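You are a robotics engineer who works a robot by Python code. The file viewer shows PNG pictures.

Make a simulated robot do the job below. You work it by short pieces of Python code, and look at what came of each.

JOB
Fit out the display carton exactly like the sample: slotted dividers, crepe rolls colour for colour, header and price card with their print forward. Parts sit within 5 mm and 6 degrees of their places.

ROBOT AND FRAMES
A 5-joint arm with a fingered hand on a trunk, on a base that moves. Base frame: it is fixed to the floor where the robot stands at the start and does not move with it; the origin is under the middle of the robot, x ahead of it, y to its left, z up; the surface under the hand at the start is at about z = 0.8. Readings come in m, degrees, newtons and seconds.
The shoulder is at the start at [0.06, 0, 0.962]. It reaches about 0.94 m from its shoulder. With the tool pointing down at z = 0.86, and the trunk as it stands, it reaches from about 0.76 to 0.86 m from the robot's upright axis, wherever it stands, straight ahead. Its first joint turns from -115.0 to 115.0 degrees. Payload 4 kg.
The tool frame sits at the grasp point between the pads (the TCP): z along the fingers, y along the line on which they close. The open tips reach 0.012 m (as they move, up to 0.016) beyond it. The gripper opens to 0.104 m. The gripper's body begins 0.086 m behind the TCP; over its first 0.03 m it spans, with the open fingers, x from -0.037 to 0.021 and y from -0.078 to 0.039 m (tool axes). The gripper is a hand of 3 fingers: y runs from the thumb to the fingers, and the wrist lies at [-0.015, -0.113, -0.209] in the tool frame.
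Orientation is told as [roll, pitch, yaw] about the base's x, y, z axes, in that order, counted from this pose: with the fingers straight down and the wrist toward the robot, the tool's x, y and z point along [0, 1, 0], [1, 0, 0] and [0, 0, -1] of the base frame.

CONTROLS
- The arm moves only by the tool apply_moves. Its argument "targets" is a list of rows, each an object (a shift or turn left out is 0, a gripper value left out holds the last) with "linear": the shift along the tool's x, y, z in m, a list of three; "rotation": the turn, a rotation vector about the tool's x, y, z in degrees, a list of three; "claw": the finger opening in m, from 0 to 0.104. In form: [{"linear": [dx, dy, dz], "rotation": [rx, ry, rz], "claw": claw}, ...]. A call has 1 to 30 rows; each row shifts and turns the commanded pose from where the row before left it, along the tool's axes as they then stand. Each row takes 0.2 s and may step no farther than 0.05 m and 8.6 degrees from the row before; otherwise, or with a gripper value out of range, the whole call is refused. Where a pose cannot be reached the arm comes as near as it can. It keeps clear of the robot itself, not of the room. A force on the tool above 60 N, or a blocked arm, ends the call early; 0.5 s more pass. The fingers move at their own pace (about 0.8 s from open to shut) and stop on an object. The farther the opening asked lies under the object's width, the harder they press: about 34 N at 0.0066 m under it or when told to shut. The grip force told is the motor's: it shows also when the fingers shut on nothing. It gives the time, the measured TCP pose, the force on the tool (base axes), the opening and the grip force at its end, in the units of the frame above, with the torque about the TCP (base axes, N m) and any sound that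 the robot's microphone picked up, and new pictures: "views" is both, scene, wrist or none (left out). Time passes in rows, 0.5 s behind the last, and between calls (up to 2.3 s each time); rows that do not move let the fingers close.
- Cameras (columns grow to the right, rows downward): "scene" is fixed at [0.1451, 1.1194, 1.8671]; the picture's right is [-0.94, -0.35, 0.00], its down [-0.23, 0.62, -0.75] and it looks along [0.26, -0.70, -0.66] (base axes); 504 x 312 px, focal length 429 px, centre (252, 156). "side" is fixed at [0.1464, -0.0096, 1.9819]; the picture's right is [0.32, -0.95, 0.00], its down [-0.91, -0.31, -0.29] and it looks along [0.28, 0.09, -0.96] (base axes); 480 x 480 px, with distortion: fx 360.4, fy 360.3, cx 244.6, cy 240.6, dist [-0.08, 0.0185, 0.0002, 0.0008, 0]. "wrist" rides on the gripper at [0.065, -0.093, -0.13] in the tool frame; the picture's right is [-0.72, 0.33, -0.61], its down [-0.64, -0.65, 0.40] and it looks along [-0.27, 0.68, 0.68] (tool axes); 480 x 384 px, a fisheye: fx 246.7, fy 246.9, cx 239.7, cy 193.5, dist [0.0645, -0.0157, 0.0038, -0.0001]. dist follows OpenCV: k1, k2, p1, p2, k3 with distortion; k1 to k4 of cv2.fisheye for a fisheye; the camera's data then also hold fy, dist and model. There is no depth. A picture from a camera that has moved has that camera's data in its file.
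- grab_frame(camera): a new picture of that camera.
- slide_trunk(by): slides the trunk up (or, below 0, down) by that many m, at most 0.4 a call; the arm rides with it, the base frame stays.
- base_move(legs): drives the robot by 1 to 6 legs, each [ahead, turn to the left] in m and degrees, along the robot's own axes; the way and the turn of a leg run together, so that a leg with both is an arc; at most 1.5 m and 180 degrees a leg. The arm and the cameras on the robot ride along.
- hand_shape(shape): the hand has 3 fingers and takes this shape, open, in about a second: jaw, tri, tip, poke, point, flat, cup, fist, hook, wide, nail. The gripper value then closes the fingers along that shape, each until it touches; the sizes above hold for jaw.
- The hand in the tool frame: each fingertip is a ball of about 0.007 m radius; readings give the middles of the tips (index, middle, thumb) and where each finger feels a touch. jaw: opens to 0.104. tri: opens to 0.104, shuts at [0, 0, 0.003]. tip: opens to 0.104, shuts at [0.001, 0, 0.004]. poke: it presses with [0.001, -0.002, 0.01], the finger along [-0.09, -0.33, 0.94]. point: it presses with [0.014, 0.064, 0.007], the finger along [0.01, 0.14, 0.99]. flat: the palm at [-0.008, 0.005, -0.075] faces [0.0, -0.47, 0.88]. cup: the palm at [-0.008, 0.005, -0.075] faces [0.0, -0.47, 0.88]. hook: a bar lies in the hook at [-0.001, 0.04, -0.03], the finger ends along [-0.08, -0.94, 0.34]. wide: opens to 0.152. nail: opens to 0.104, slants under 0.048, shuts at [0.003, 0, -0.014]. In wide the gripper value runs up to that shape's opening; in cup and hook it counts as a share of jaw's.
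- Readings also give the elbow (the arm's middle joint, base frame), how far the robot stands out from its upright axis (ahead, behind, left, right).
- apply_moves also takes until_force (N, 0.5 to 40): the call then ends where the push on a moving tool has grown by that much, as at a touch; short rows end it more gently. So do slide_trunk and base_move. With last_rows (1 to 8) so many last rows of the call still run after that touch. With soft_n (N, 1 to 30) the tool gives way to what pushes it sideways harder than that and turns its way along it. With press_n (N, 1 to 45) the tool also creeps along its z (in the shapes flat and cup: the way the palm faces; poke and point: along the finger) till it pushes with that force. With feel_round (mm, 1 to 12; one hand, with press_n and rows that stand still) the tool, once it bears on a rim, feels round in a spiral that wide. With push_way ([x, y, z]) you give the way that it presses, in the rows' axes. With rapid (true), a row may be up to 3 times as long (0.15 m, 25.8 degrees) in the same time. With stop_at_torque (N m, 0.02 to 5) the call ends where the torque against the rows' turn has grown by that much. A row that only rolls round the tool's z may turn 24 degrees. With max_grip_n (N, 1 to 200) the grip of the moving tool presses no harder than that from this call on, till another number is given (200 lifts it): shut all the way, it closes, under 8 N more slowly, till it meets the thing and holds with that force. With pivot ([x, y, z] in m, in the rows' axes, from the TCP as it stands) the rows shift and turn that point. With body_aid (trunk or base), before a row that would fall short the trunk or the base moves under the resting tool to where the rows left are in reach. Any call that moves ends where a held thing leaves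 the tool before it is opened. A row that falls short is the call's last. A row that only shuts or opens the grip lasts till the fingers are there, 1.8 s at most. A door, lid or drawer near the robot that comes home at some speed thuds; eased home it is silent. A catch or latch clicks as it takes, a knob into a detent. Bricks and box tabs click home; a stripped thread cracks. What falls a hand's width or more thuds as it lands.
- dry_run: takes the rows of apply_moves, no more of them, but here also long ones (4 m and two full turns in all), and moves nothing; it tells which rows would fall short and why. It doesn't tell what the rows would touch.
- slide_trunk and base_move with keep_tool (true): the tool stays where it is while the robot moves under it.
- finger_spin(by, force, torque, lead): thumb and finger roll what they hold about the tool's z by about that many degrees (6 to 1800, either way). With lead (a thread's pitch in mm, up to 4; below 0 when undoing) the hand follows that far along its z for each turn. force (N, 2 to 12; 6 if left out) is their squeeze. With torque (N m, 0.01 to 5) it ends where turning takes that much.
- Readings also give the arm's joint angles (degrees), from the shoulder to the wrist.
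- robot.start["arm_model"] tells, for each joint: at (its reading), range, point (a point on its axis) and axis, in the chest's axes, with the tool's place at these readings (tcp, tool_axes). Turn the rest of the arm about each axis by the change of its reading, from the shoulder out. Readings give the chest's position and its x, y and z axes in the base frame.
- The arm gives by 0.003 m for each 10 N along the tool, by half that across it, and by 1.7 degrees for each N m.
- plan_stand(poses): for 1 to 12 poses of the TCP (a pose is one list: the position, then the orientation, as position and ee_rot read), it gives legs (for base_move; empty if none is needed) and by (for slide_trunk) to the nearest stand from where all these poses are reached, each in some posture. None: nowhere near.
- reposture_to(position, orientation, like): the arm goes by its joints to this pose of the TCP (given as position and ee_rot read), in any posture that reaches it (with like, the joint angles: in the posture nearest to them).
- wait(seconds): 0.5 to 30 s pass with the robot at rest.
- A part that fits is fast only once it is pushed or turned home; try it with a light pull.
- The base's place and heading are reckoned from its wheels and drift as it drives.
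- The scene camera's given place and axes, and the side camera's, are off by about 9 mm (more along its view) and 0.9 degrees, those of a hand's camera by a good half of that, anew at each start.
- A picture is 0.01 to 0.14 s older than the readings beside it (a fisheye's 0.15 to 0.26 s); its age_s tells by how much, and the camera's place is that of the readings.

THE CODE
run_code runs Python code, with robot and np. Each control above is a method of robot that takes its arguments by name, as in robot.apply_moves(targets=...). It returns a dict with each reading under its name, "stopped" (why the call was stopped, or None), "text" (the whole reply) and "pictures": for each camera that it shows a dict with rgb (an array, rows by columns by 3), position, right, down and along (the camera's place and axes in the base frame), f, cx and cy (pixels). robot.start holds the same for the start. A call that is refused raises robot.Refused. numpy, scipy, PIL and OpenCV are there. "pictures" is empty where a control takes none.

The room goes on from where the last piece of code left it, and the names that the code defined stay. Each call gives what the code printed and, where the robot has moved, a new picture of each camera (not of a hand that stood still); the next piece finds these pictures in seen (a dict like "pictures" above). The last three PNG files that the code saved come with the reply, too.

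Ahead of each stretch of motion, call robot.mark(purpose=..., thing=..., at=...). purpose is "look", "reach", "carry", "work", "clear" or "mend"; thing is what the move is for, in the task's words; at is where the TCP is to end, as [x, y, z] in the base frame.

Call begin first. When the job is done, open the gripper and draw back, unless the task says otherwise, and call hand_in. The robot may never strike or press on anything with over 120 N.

Request:
begin()

```text
The code runs in /workdir/runs/start0.
t: 0.0
position: [0.5635, 0.0211, 1.0198]
ee_rot: [0.3, 0.0, 0.1]
ft_force: [-0.2, 0.2, -0.5]
torque: [-0.02, 0.03, 0.0]
grip_width: 0.1035
grip_force: 0.0
shape: jaw
fingertips: [[0.0059, 0.0579, 0.0029], [-0.0108, 0.0582, 0.0042], [-0.0001, -0.0591, 0.0022]]
joint angles: [-0.7, 0.7, 0.0, 107.1, 0.0, 35.3, 0.6]
elbow: [0.1027, -0.0007, 1.3044]
trunk travel left (down, up): [-0.475, 0.515]
robot x, y, heading: [-0.0001, 0.0032, -0.0]
stands out: [0.64, 0.286, 0.326, 0.326]
chest position: [-0.0002, 0.0003, 0.9616]
chest axes: [[1.0, 0.0, 0.0], [0.0, 1.0, -0.0001], [0.0, 0.0001, 1.0]]
at 0 s; pictures: scene, wrist, side
```

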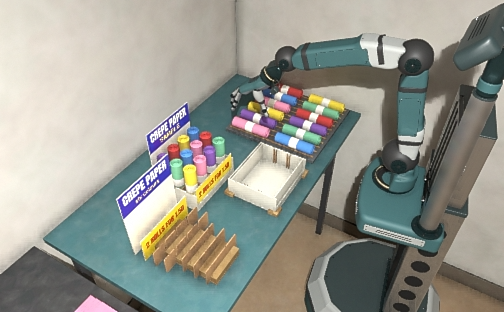

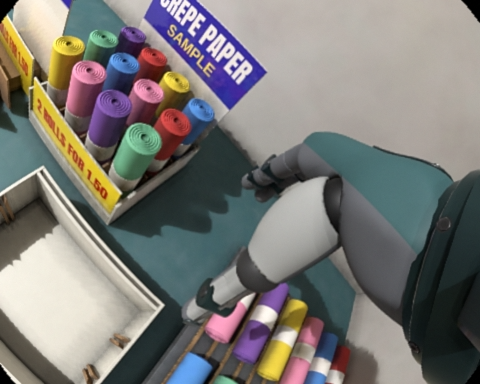

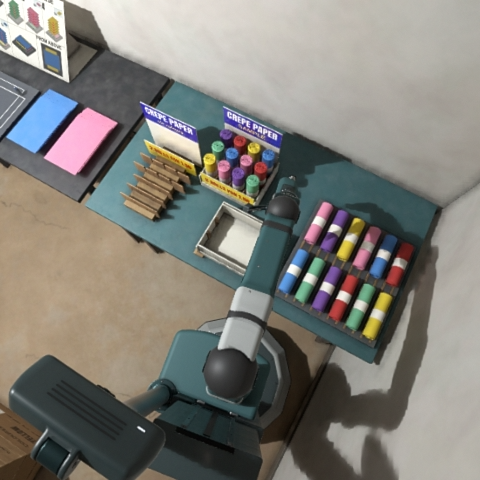

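```python
import numpy as np, cv2, os
from PIL import Image
print(os.getcwd())
S=robot.start
print(S.keys())
for k,v in S.items():
    if k not in('pictures','text'): print(k, v)
for k,p in S['pictures'].items():
    print(k,{a:(b if a!='rgb' else b.shape) for a,b in p.items()})
def crop(p,x0,y0,x1,y1,s,name):
    im=p['rgb'] if isinstance(p,dict) else p
    c=cv2.resize(im[y0:y1,x0:x1],None,fx=s,fy=s,interpolation=cv2.INTER_CUBIC)
    Image.fromarray(c).save(name)
P=S['pictures']
crop(P['scene'],100,60,370,300,5,'a.png')
crop(P['side'],90,80,440,360,4,'b.png')
crop(P['wrist'],0,0,480,384,3,'c.png')
```

```text
/workdir/runs/start0
dict_keys(['stopped', 'text', 't', 'position', 'ee_rot', 'ft_force', 'torque', 'grip_width', 'grip_force', 'shape', 'fingertips', 'joint angles', 'elbow', 'trunk travel left (down, up)', 'robot x, y, heading', 'stands out', 'chest position', 'chest axes', 'pictures', 'arm_model'])
stopped None
t 0.0
position [0.5635, 0.0211, 1.0198]
ee_rot [0.3, 0.0, 0.1]
ft_force [-0.2, 0.2, -0.5]
torque [-0.02, 0.03, 0.0]
grip_width 0.1035
grip_force 0.0
shape jaw
fingertips [[0.0059, 0.0579, 0.0029], [-0.0108, 0.0582, 0.0042], [-0.0001, -0.0591, 0.0022]]
joint angles [-0.7, 0.7, 0.0, 107.1, 0.0, 35.3, 0.6]
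elbow [0.1027, -0.0007, 1.3044]
trunk travel left (down, up) [-0.475, 0.515]
robot x, y, heading [-0.0001, 0.0032, -0.0]
stands out [0.64, 0.286, 0.326, 0.326]
chest position [-0.0002, 0.0003, 0.9616]
chest axes [[1.0, 0.0, 0.0], [0.0, 1.0, -0.0001], [0.0, 0.0001, 1.0]]
arm_model {'at': [-0.7, 0.67, 0.0, 107.05, 0.0, 35.28, 0.57], 'range': [[-112.0, 112.0], [-18.0, 155.0], [0.0, 0.0], [2.0, 147.0], [0.0, 0.0], [-115.0, 115.0], [-172.0, 172.0]], 'point': [[0.06, -0.0001, -0.0999], [0.06, -0.0001, 0.0001], [0.0612, -0.0001, 0.1019], [0.1013, 0.0004, 0.339], [0.2208, 0.0019, 0.34], [0.4505, 0.0047, 0.2666], [0.4926, 0.0052, 0.2107]], 'axis': [[0.0, 0.0001, -1.0], [-0.0122, 0.9999, 0.0001], [0.0, 0.0, 0.0], [-0.0122, 0.9999, 0.0001], [0.0, 0.0, 0.0], [-0.0122, 0.9999, 0.0001], [0.6018, 0.0074, -0.7986]], 'slides': [False, False, False, False, False, False, False], 'tcp': [0.5638, 0.0215, 0.0575], 'tool_axes': [[-0.0043, 1.0, 0.0061], [1.0, 0.0043, 0.0], [-0.0001, 0.0061, -1.0]]}
scene {'position': array([0.1451, 1.1194, 1.8671]), 'right': array([-0.9379, -0.3468,  0.    ]), 'down': array([-0.2304,  0.6231, -0.7474]), 'along': array([ 0.2592, -0.701 , -0.6644]), 'f': 428.6, 'cx': 252.0, 'cy': 156.0, 'age_s': 0.018, 'rgb': (312, 504, 3)}
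wrist {'position': array([0.4704, 0.0846, 1.1494]), 'right': array([ 0.3305, -0.7213,  0.6087]), 'down': array([-0.6502, -0.6415, -0.4071]), 'along': array([ 0.6842, -0.2613, -0.681 ]), 'f': 246.7, 'cx': 239.7, 'cy': 193.5, 'fy': 246.9, 'dist': array([ 0.0645, -0.0157,  0.0038, -0.0001]), 'model': 'fisheye', 'age_s': 0.213, 'rgb': (384, 480, 3)}
side {'position': array([ 0.1464, -0.0096,  1.9819]), 'right': array([ 0.3211, -0.947 ,  0.    ]), 'down': array([-0.906 , -0.3072, -0.2911]), 'along': array([ 0.2757,  0.0935, -0.9567]), 'f': 360.4, 'cx': 244.6, 'cy': 240.6, 'fy': 360.3, 'dist': array([-0.08  ,  0.0185,  0.0002,  0.0008,  0.    ]), 'model': 'radial', 'age_s': 0.038, 'rgb': (480, 480, 3)}
at 0 s; pictures: a.png, b.png, c.png
```

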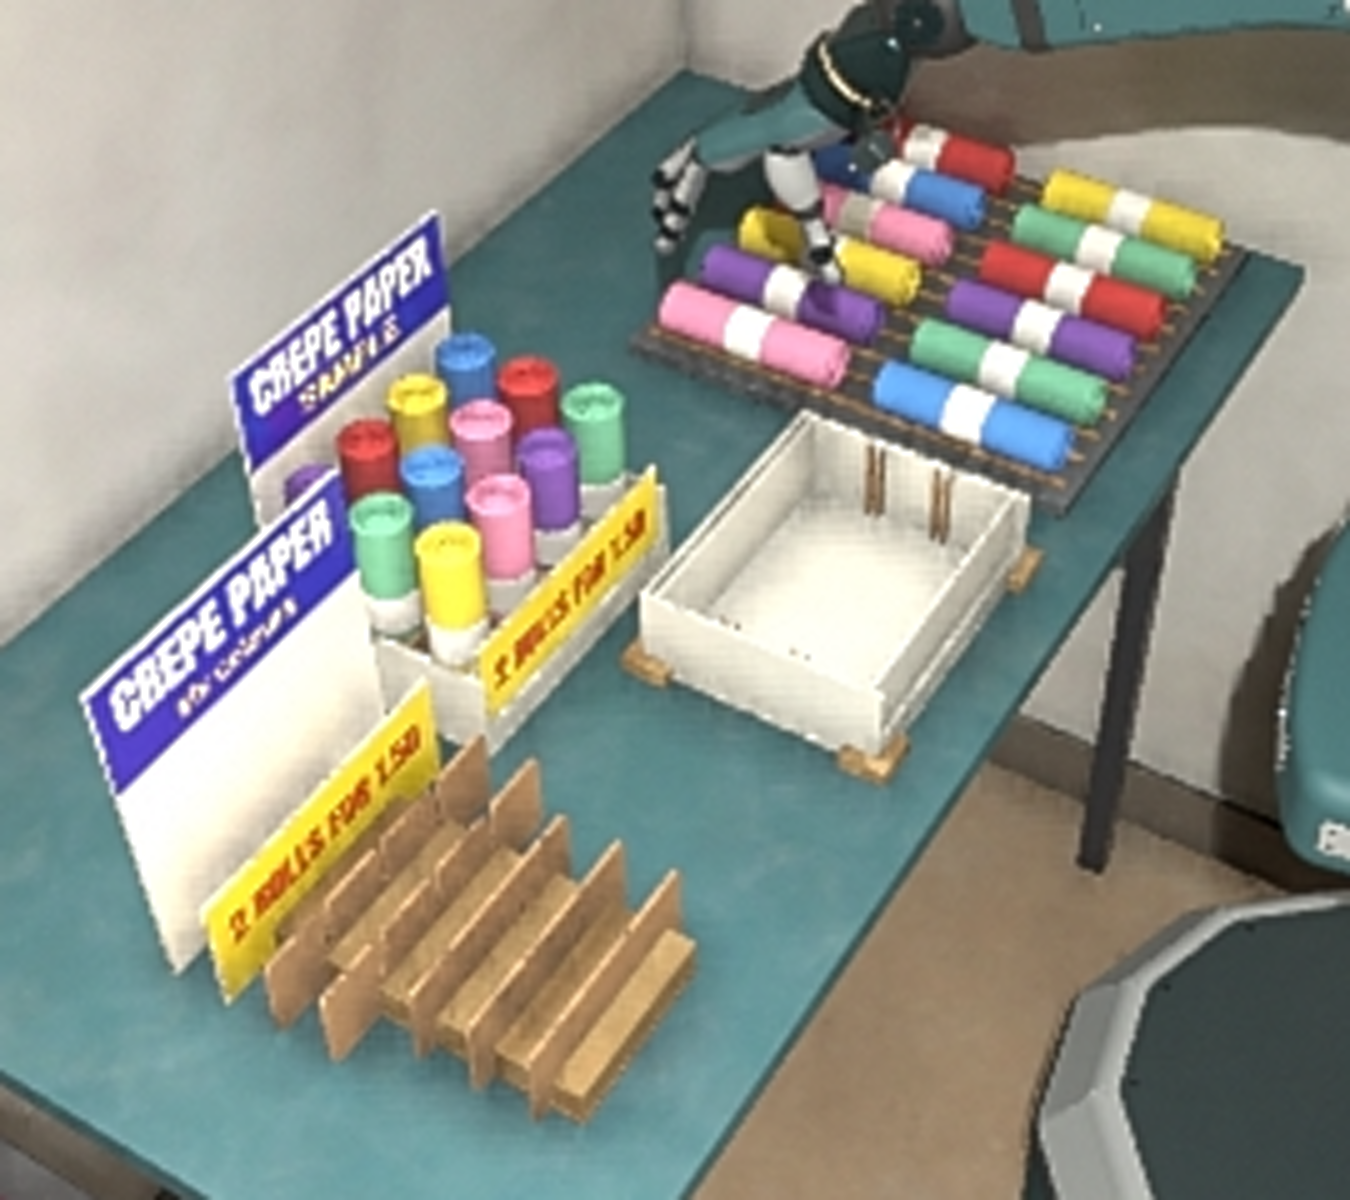

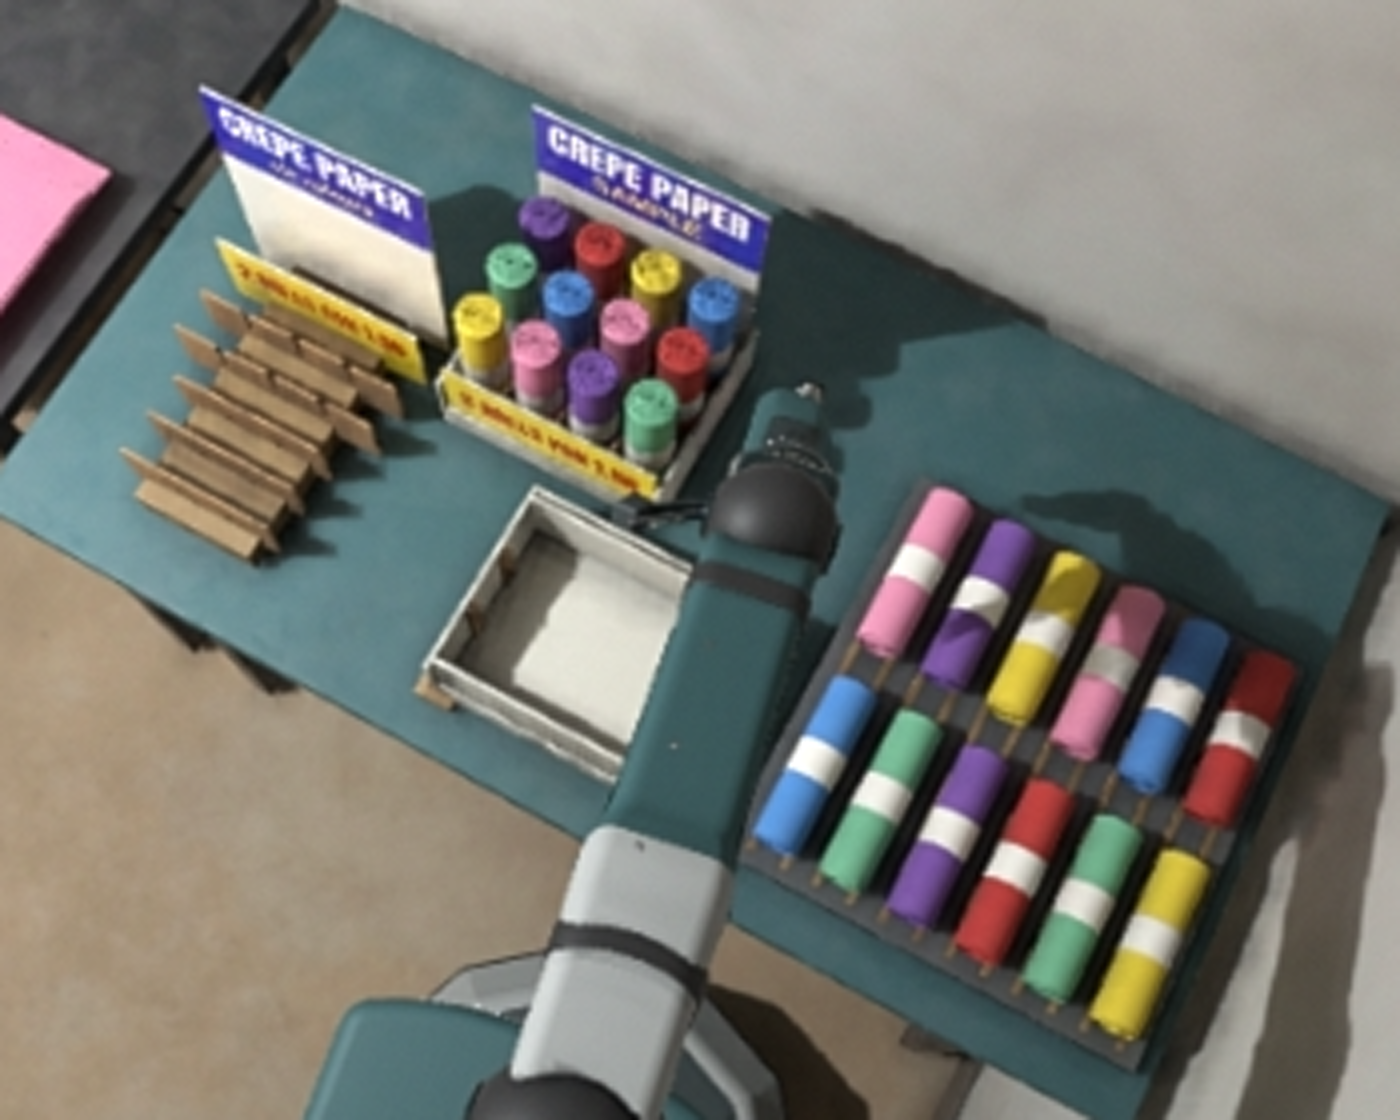

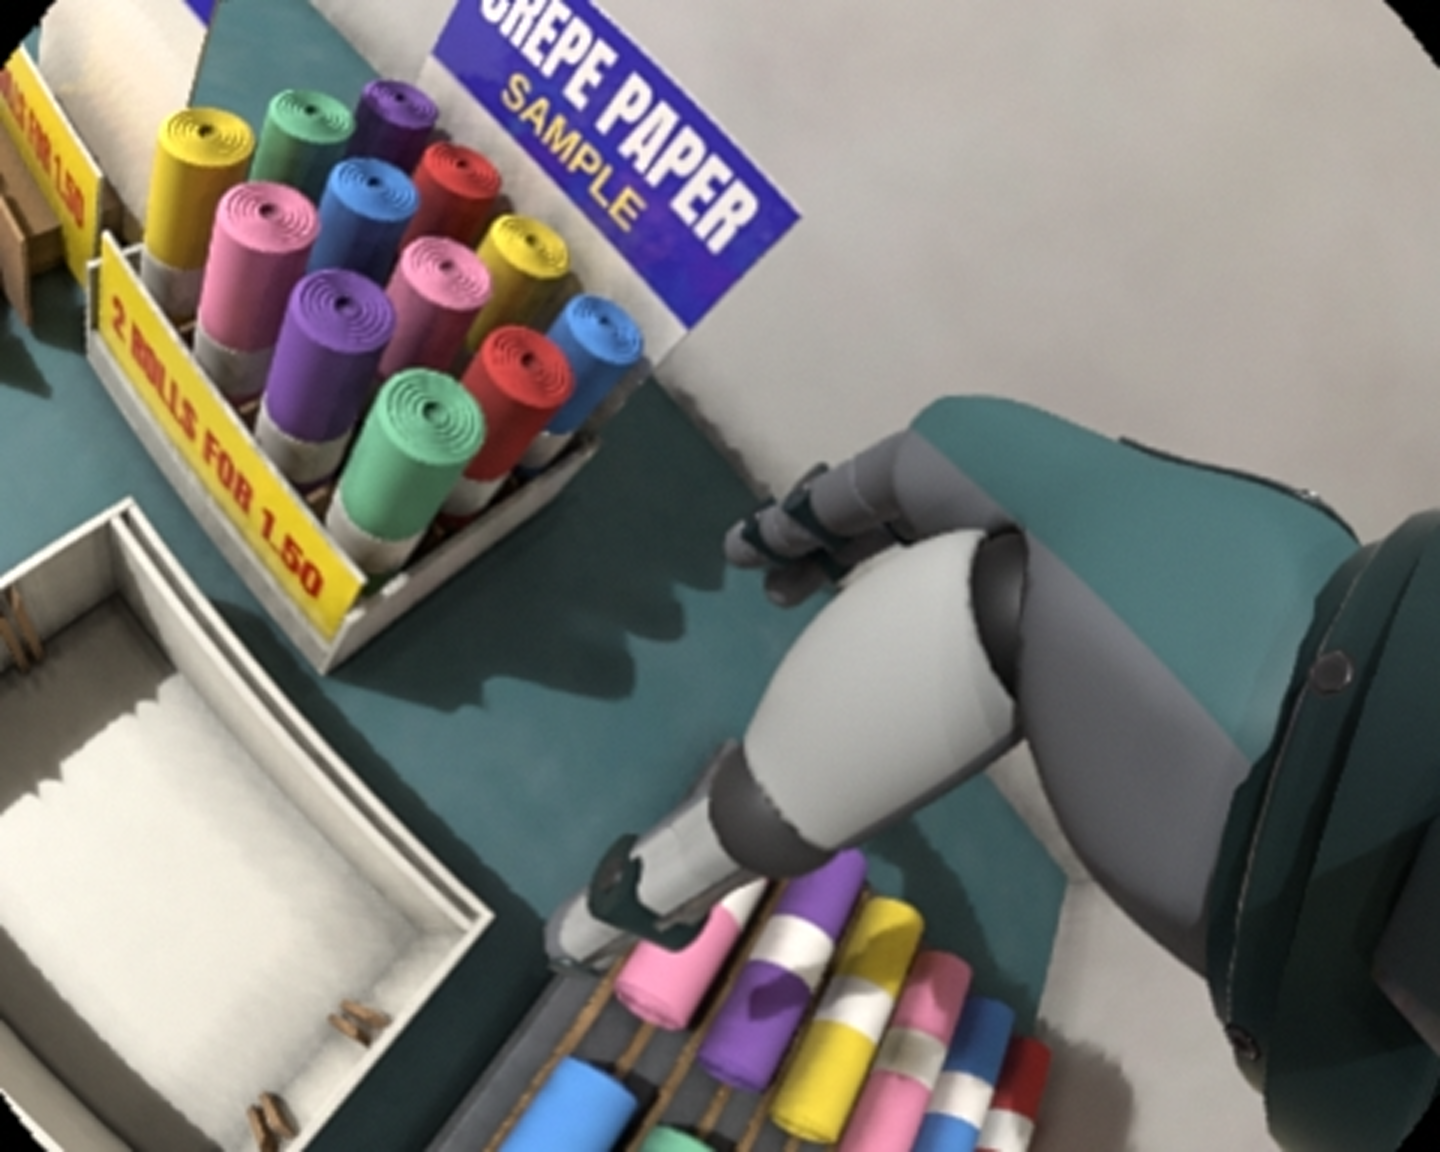

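```python
from scipy.spatial.transform import Rotation as Rot
from scipy.optimize import least_squares
np.set_printoptions(precision=4,suppress=True,linewidth=160)
def avg(cam,n=8):
    ims=[];p=None
    for i in range(n):
        r=robot.grab_frame(camera=cam)
        p=r['pictures'][cam]
        ims.append(p['rgb'].astype(np.float32))
    q=dict(p); q['rgb']=np.clip(np.mean(ims,0)+0.5,0,255).astype(np.uint8); q['f32']=np.mean(ims,0)
    q['std']=np.std(ims,0).mean()
    return q,r
A0={}
for c in ['scene','side','wrist']:
    A0[c],r=avg(c,10); print(c,A0[c]['std'],r.get('t'),[k for k in r])
print(r['text'])
def crop(p,x0,y0,x1,y1,s,name,grid=None,gamma=1.0):
    im=p['rgb'] if isinstance(p,dict) else p
    c=cv2.resize(im[y0:y1,x0:x1],None,fx=s,fy=s,interpolation=cv2.INTER_LANCZOS4)
    if gamma!=1.0: c=(255*(c/255.0)**gamma).astype(np.uint8)
    c=np.ascontiguousarray(c)
    if grid:
        for x in range((x0//grid+1)*grid,x1,grid):
            X=int((x-x0+0.5)*s); cv2.line(c,(X,0),(X,10),(255,255,0),1); cv2.putText(c,str(x),(X-12,24),0,0.45,(255,255,0),1)
        for y in range((y0//grid+1)*grid,y1,grid):
            Y=int((y-y0+0.5)*s); cv2.line(c,(0,Y),(10,Y),(255,255,0),1); cv2.putText(c,str(y),(12,Y+5),0,0.45,(255,255,0),1)
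    if name: Image.fromarray(c).save(name)
    return c
crop(A0['scene'],110,140,250,300,8,'a.png',10)
crop(A0['scene'],200,125,320,225,10,'b.png',10)
crop(A0['side'],110,90,290,280,7,'c.png',10)
```

```text
scene 0.79785347 None ['stopped', 'text', 'taken', 'pictures']
side 0.7328769 None ['stopped', 'text', 'taken', 'pictures']
wrist 3.90614 None ['stopped', 'text', 'taken', 'pictures']
taken
at 0 s; pictures: a.png, b.png, c.png
```

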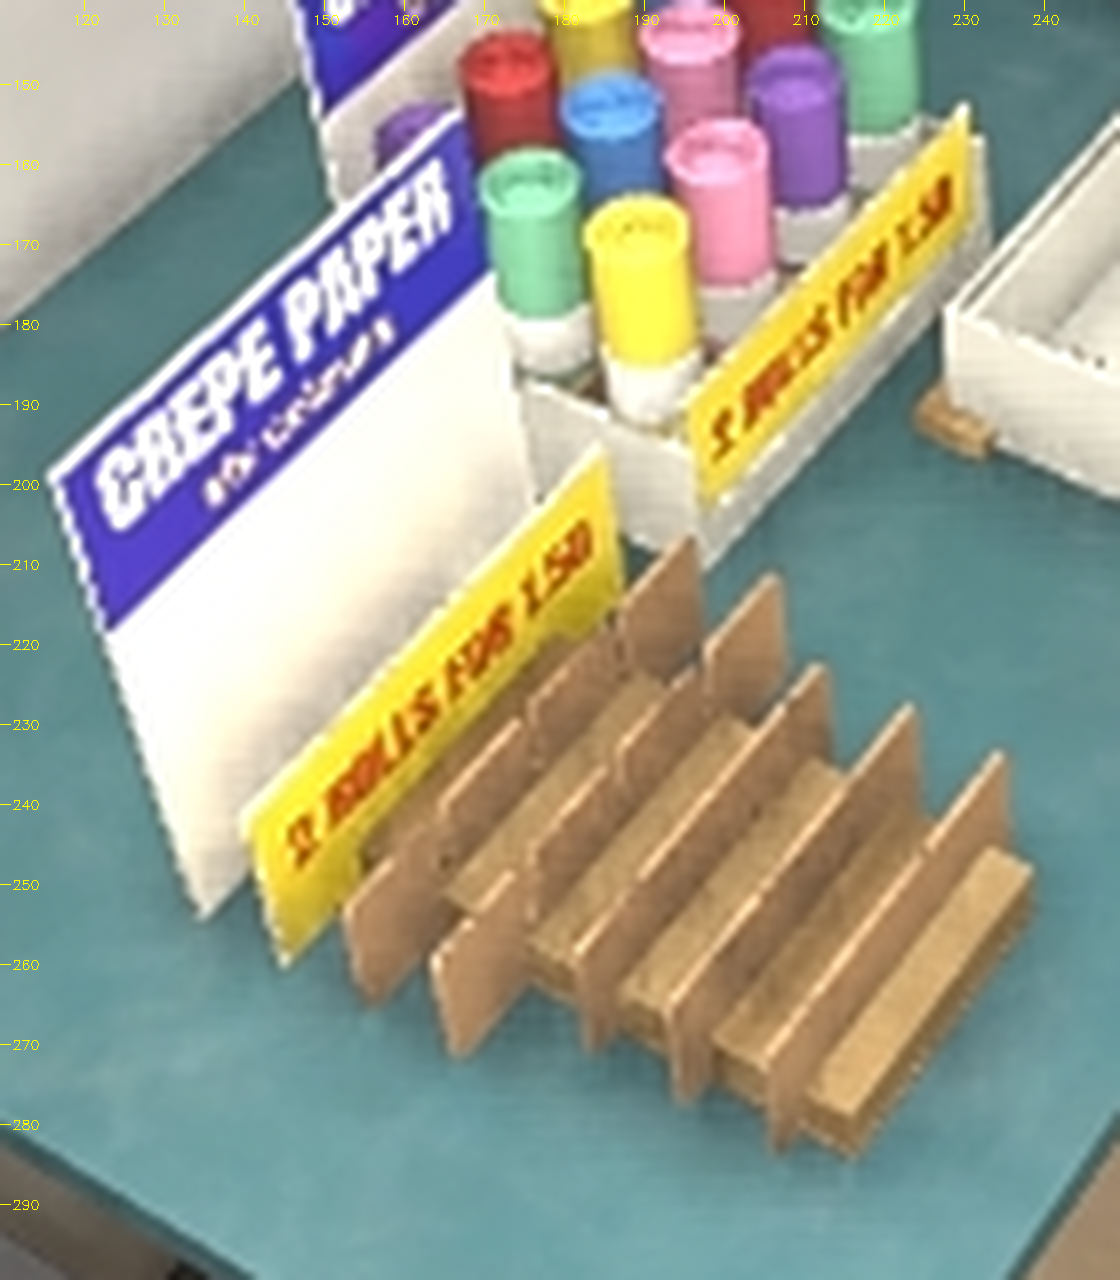

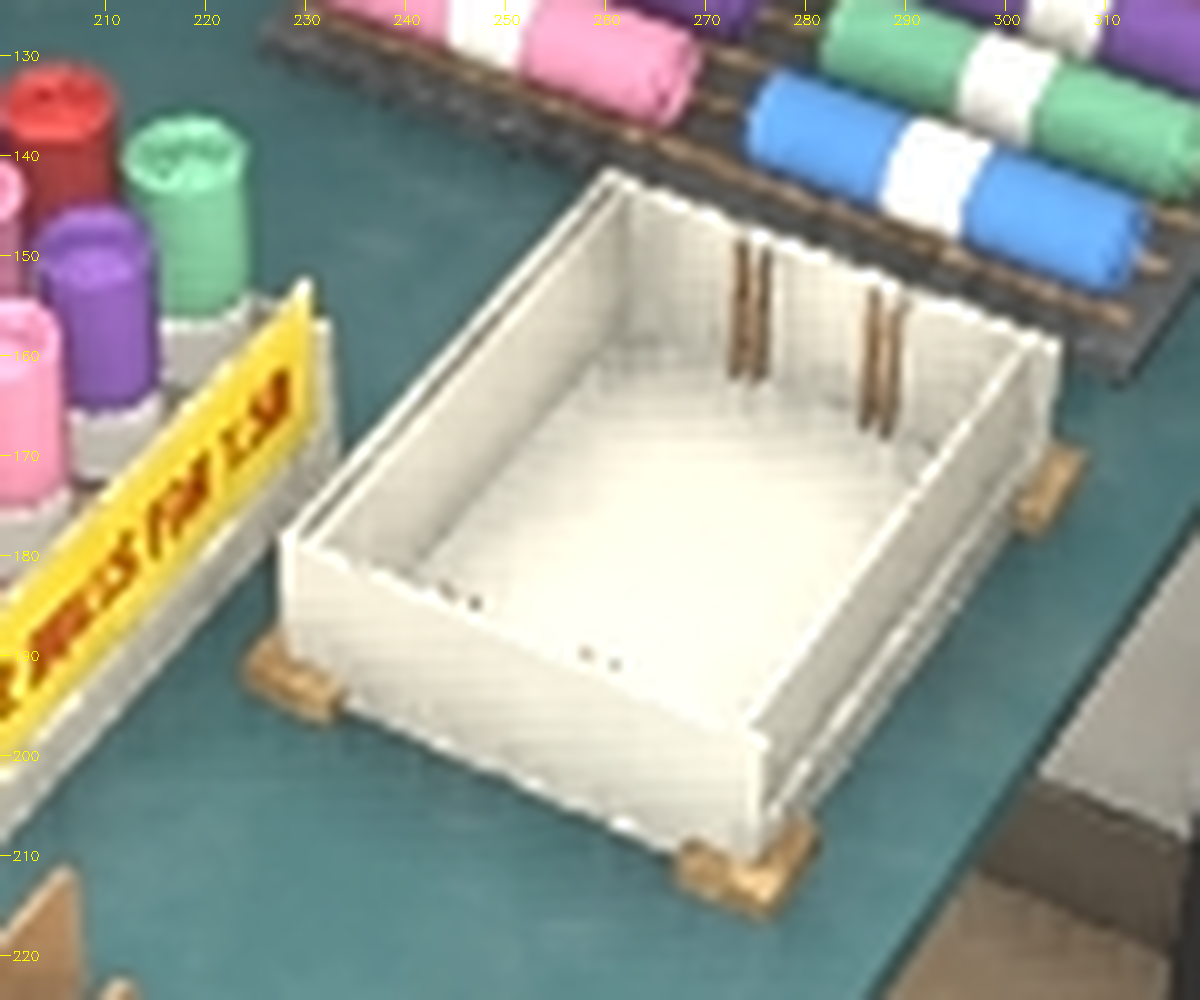

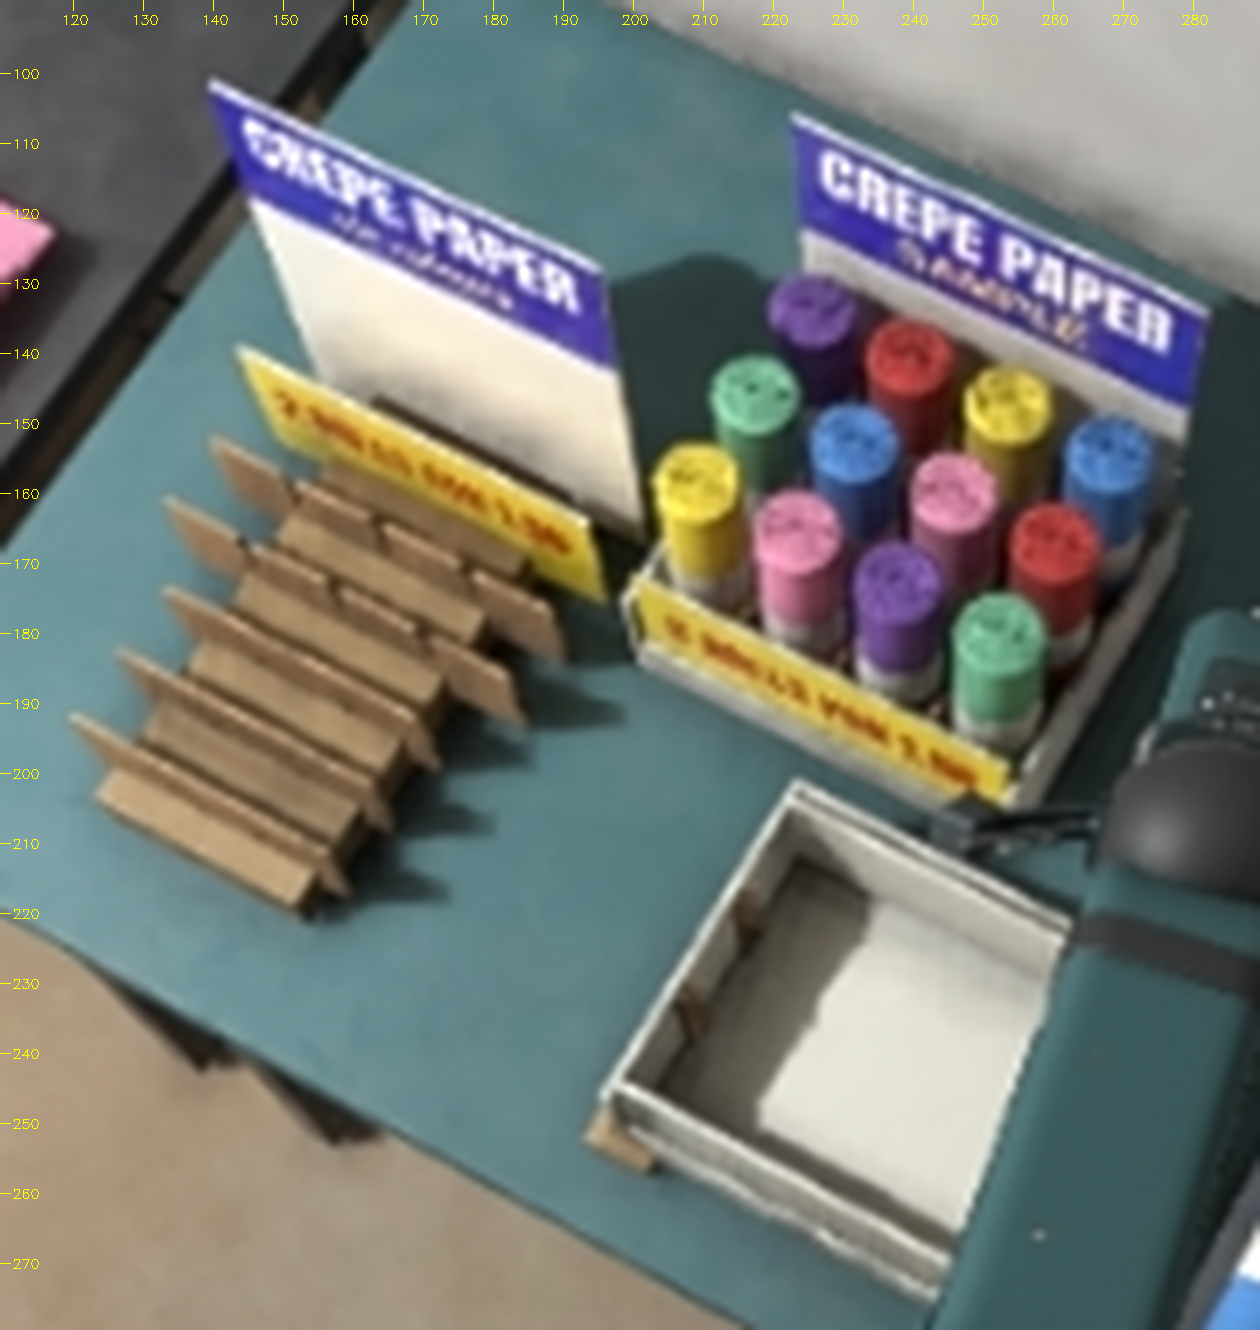

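```python
class Cam:
    def __init__(s,p):
        s.c=np.array(p['position'],float)
        R=np.stack([p['right'],p['down'],p['along']],1).astype(float)
        U,_,Vt=np.linalg.svd(R); s.R=U@Vt
        s.f=p['f']; s.fy=p.get('fy',p['f']); s.cx=p['cx']; s.cy=p['cy']
        s.model=p.get('model','pin'); s.dist=np.array(p.get('dist',np.zeros(5)),float)
    def copy(s):
        import copy; return copy.deepcopy(s)
    def adj(s,d):   # d: 3 shift (cam axes), 3 rotvec (cam axes)
        import copy
        o=copy.copy(s); o.c=s.c+s.R@d[:3]; o.R=s.R@Rot.from_rotvec(d[3:6]).as_matrix(); return o
    def proj(s,X):
        X=np.atleast_2d(X); q=(X-s.c)@s.R
        if s.model=='fisheye':
            r=np.hypot(q[:,0],q[:,1]); th=np.arctan2(r,q[:,2]); k=s.dist
            td=th*(1+k[0]*th**2+k[1]*th**4+k[2]*th**6+k[3]*th**8)
            x=td*q[:,0]/np.maximum(r,1e-12); y=td*q[:,1]/np.maximum(r,1e-12)
        else:
            x=q[:,0]/q[:,2]; y=q[:,1]/q[:,2]
            if s.model=='radial':
                k1,k2,p1,p2,k3=s.dist; r2=x*x+y*y; m=1+k1*r2+k2*r2**2+k3*r2**3
                x,y=x*m+2*p1*x*y+p2*(r2+2*x*x), y*m+p1*(r2+2*y*y)+2*p2*x*y
        return np.stack([s.f*x+s.cx,s.fy*y+s.cy],1)
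    def ray(s,uv):
        uv=np.atleast_2d(np.array(uv,float)); x=(uv[:,0]-s.cx)/s.f; y=(uv[:,1]-s.cy)/s.fy
        if s.model=='fisheye':
            td=np.hypot(x,y); th=td.copy(); k=s.dist
            for i in range(20): th=td/(1+k[0]*th**2+k[1]*th**4+k[2]*th**6+k[3]*th**8)
            d=np.stack([np.sin(th)*x/np.maximum(td,1e-12),np.sin(th)*y/np.maximum(td,1e-12),np.cos(th)],1)
        else:
            if s.model=='radial':
                k1,k2,p1,p2,k3=s.dist; x0,y0=x.copy(),y.copy()
                for i in range(20):
                    r2=x*x+y*y; m=1+k1*r2+k2*r2**2+k3*r2**3
                    x,y=(x0-2*p1*x*y-p2*(r2+2*x*x))/m,(y0-p1*(r2+2*y*y)-2*p2*x*y)/m
            d=np.stack([x,y,np.ones_like(x)],1); d/=np.linalg.norm(d,axis=1)[:,None]
        return d@s.R.T
    def onz(s,uv,z):
        d=s.ray(uv); t=(z-s.c[2])/d[:,2]; return s.c+d*t[:,None]
def tri(obs):
    A=np.zeros((3,3));b=np.zeros(3)
    for cam,uv in obs:
        d=cam.ray(uv)[0]; M=np.eye(3)-np.outer(d,d); A+=M; b+=M@cam.c
    X=np.linalg.solve(A,b)
    return X,[np.round(cam.proj(X)[0]-np.array(uv),1) for cam,uv in obs]
C0={k:Cam(A0[k]) for k in A0}
a=lambda X,Y:(110+X/8,140+Y/8)
b=lambda X,Y:(200+X/10,125+Y/10)
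c=lambda X,Y:(110+X/7,90+Y/7)
w=lambda X,Y:(X/3,Y/3)
pts={
'hdrTL':dict(scene=a(50,476),side=c(210,82)),
'hdrTR':dict(scene=a(462,112),side=c(601,268)),
'hdrBR':dict(side=c(645,545),scene=a(545,550)),
'prTL':dict(scene=a(243,822),side=c(238,347)),
'prTR':dict(scene=a(604,446),side=c(586,522)),
'L2TL':dict(scene=a(345,908),side=c(212,438)),
'L2TR':dict(scene=a(690,538),side=c(556,610)),
'L1TL':dict(scene=a(433,958),side=c(166,498)),
'L1TR':dict(scene=a(775,574),side=c(515,676)),
'S3TL':dict(scene=a(580,948),side=c(165,592)),
'S3TR':dict(scene=a(820,665),side=c(422,722)),
'S2TL':dict(scene=a(672,1002),side=c(119,651)),
'S2TR':dict(scene=a(910,706),side=c(375,783)),
'S1TL':dict(scene=a(771,1056),side=c(72,715)),
'S1TR':dict(scene=a(1000,754),side=c(329,850)),
'cBL':dict(scene=b(285,537),side=c(797,781),wrist=w(130,498)),
'cBR':dict(scene=b(610,172),wrist=w(493,915)),
'cFL':dict(scene=b(765,742),side=c(606,1092)),
'yel':dict(scene=a(638,232),side=c(697,482),wrist=w(205,133)),
'pink':dict(scene=a(717,153),side=c(798,530),wrist=w(268,211)),
'green':dict(scene=b(186,155),side=c(999,634),wrist=w(430,410)),
'green2':dict(scene=a(531,183),side=c(756,392),wrist=w(310,113)),
'blue':dict(scene=a(612,106),side=c(854,441),wrist=w(373,183)),
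'red':dict(scene=b(60,98),side=c(1054,543),wrist=w(529,361)),
'spTR':dict(scene=b(305,280),wrist=w(364,575)),
'spTL':dict(scene=a(686,405),side=c(634,577),wrist=w(106,232)),
'shTR':dict(scene=(100+437/5,60+210/5),side=c(1210,312),wrist=w(801,215)),
}
for k,o in pts.items():
    X,e=tri([(C0[c_],uv) for c_,uv in o.items()]); print(k,X,[tuple(x) for x in e])
```

```text
hdrTL [0.7364 0.5361 1.0506] [(np.float64(-0.9), np.float64(-0.6)), (np.float64(-0.1), np.float64(0.9))]
hdrTR [0.6982 0.3332 1.0516] [(np.float64(-1.1), np.float64(-0.7)), (np.float64(-0.2), np.float64(1.2))]
hdrBR [0.6905 0.3371 0.8195] [(np.float64(-0.1), np.float64(0.4)), (np.float64(-0.4), np.float64(-0.2))]
prTL [0.69   0.5446 0.9008] [(np.float64(-1.0), np.float64(-0.6)), (np.float64(-0.2), np.float64(0.9))]
prTR [0.6525 0.3435 0.9024] [(np.float64(-0.8), np.float64(-0.5)), (np.float64(-0.2), np.float64(0.9))]
L2TL [0.6511 0.549  0.875 ] [(np.float64(-0.8), np.float64(-0.4)), (np.float64(-0.2), np.float64(0.7))]
L2TR [0.6167 0.35   0.871 ] [(np.float64(-1.1), np.float64(-0.6)), (np.float64(-0.3), np.float64(1.1))]
L1TL [0.6124 0.5569 0.8755] [(np.float64(-0.9), np.float64(-0.5)), (np.float64(-0.2), np.float64(0.8))]
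L1TR [0.5776 0.3558 0.8715] [(np.float64(-1.0), np.float64(-0.5)), (np.float64(-0.3), np.float64(1.0))]
S3TL [0.5658 0.536  0.8754] [(np.float64(-0.5), np.float64(-0.3)), (np.float64(-0.1), np.float64(0.4))]
S3TR [0.5423 0.3901 0.8705] [(np.float64(-0.7), np.float64(-0.3)), (np.float64(-0.2), np.float64(0.7))]
S2TL [0.5281 0.5443 0.8752] [(np.float64(-0.9), np.float64(-0.5)), (np.float64(-0.2), np.float64(0.8))]
S2TR [0.5035 0.3982 0.8735] [(np.float64(-1.0), np.float64(-0.5)), (np.float64(-0.3), np.float64(1.0))]
S1TL [0.4886 0.5518 0.8753] [(np.float64(-1.3), np.float64(-0.6)), (np.float64(-0.3), np.float64(1.1))]
S1TR [0.4649 0.4063 0.8722] [(np.float64(-1.1), np.float64(-0.5)), (np.float64(-0.3), np.float64(1.1))]
cBL [0.5695 0.205  0.8758] [(np.float64(-1.1), np.float64(-0.4)), (np.float64(0.5), np.float64(0.7)), (np.float64(-2.3), np.float64(0.3))]
cBR [0.5283 0.0018 0.8847] [(np.float64(-1.1), np.float64(-0.3)), (np.float64(-1.4), np.float64(3.6))]
cFL [0.3939 0.2377 0.8769] [(np.float64(-1.3), np.float64(-0.6)), (np.float64(-0.4), np.float64(1.3))]
yel [0.663  0.2821 0.9554] [(np.float64(-0.9), np.float64(0.0)), (np.float64(0.7), np.float64(1.2)), (np.float64(-0.7), np.float64(-2.1))]
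pink [0.6535 0.2306 0.9566] [(np.float64(-0.8), np.float64(-0.1)), (np.float64(0.3), np.float64(1.2)), (np.float64(-0.2), np.float64(-1.6))]
green [0.6315 0.1287 0.9608] [(np.float64(-0.5), np.float64(-0.2)), (np.float64(-0.2), np.float64(0.9)), (np.float64(0.7), np.float64(-0.9))]
green2 [0.7144 0.2725 0.9562] [(np.float64(-0.9), np.float64(0.1)), (np.float64(0.5), np.float64(1.5)), (np.float64(0.4), np.float64(-2.3))]
blue [0.704  0.2215 0.9579] [(np.float64(-0.7), np.float64(0.0)), (np.float64(0.3), np.float64(1.3)), (np.float64(0.7), np.float64(-1.9))]
red [0.6815 0.1188 0.9624] [(np.float64(-0.4), np.float64(0.1)), (np.float64(-0.1), np.float64(1.1)), (np.float64(1.5), np.float64(-1.6))]
spTR [0.5973 0.1127 0.9036] [(np.float64(-0.5), np.float64(-0.3)), (np.float64(-1.2), np.float64(1.4))]
spTL [0.6365 0.3088 0.8954] [(np.float64(-1.2), np.float64(-0.1)), (np.float64(1.1), np.float64(1.0)), (np.float64(-2.5), np.float64(-1.3))]
shTR [0.7628 0.0798 1.0473] [(np.float64(-0.8), np.float64(0.9)), (np.float64(-0.4), np.float64(1.4)), (np.float64(4.8), np.float64(-1.1))]
at 0 s; pictures: none, as the robot has not moved
```

```python
crop(A0['side'],0,0,480,480,3,'a.png',20,0.7)
crop(A0['scene'],0,0,504,312,3,'b.png',20,0.7)
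crop(A0['side'],265,190,445,370,7,'c.png',10,0.8)
```

```text
at 0 s; pictures: a.png, b.png, c.png
```

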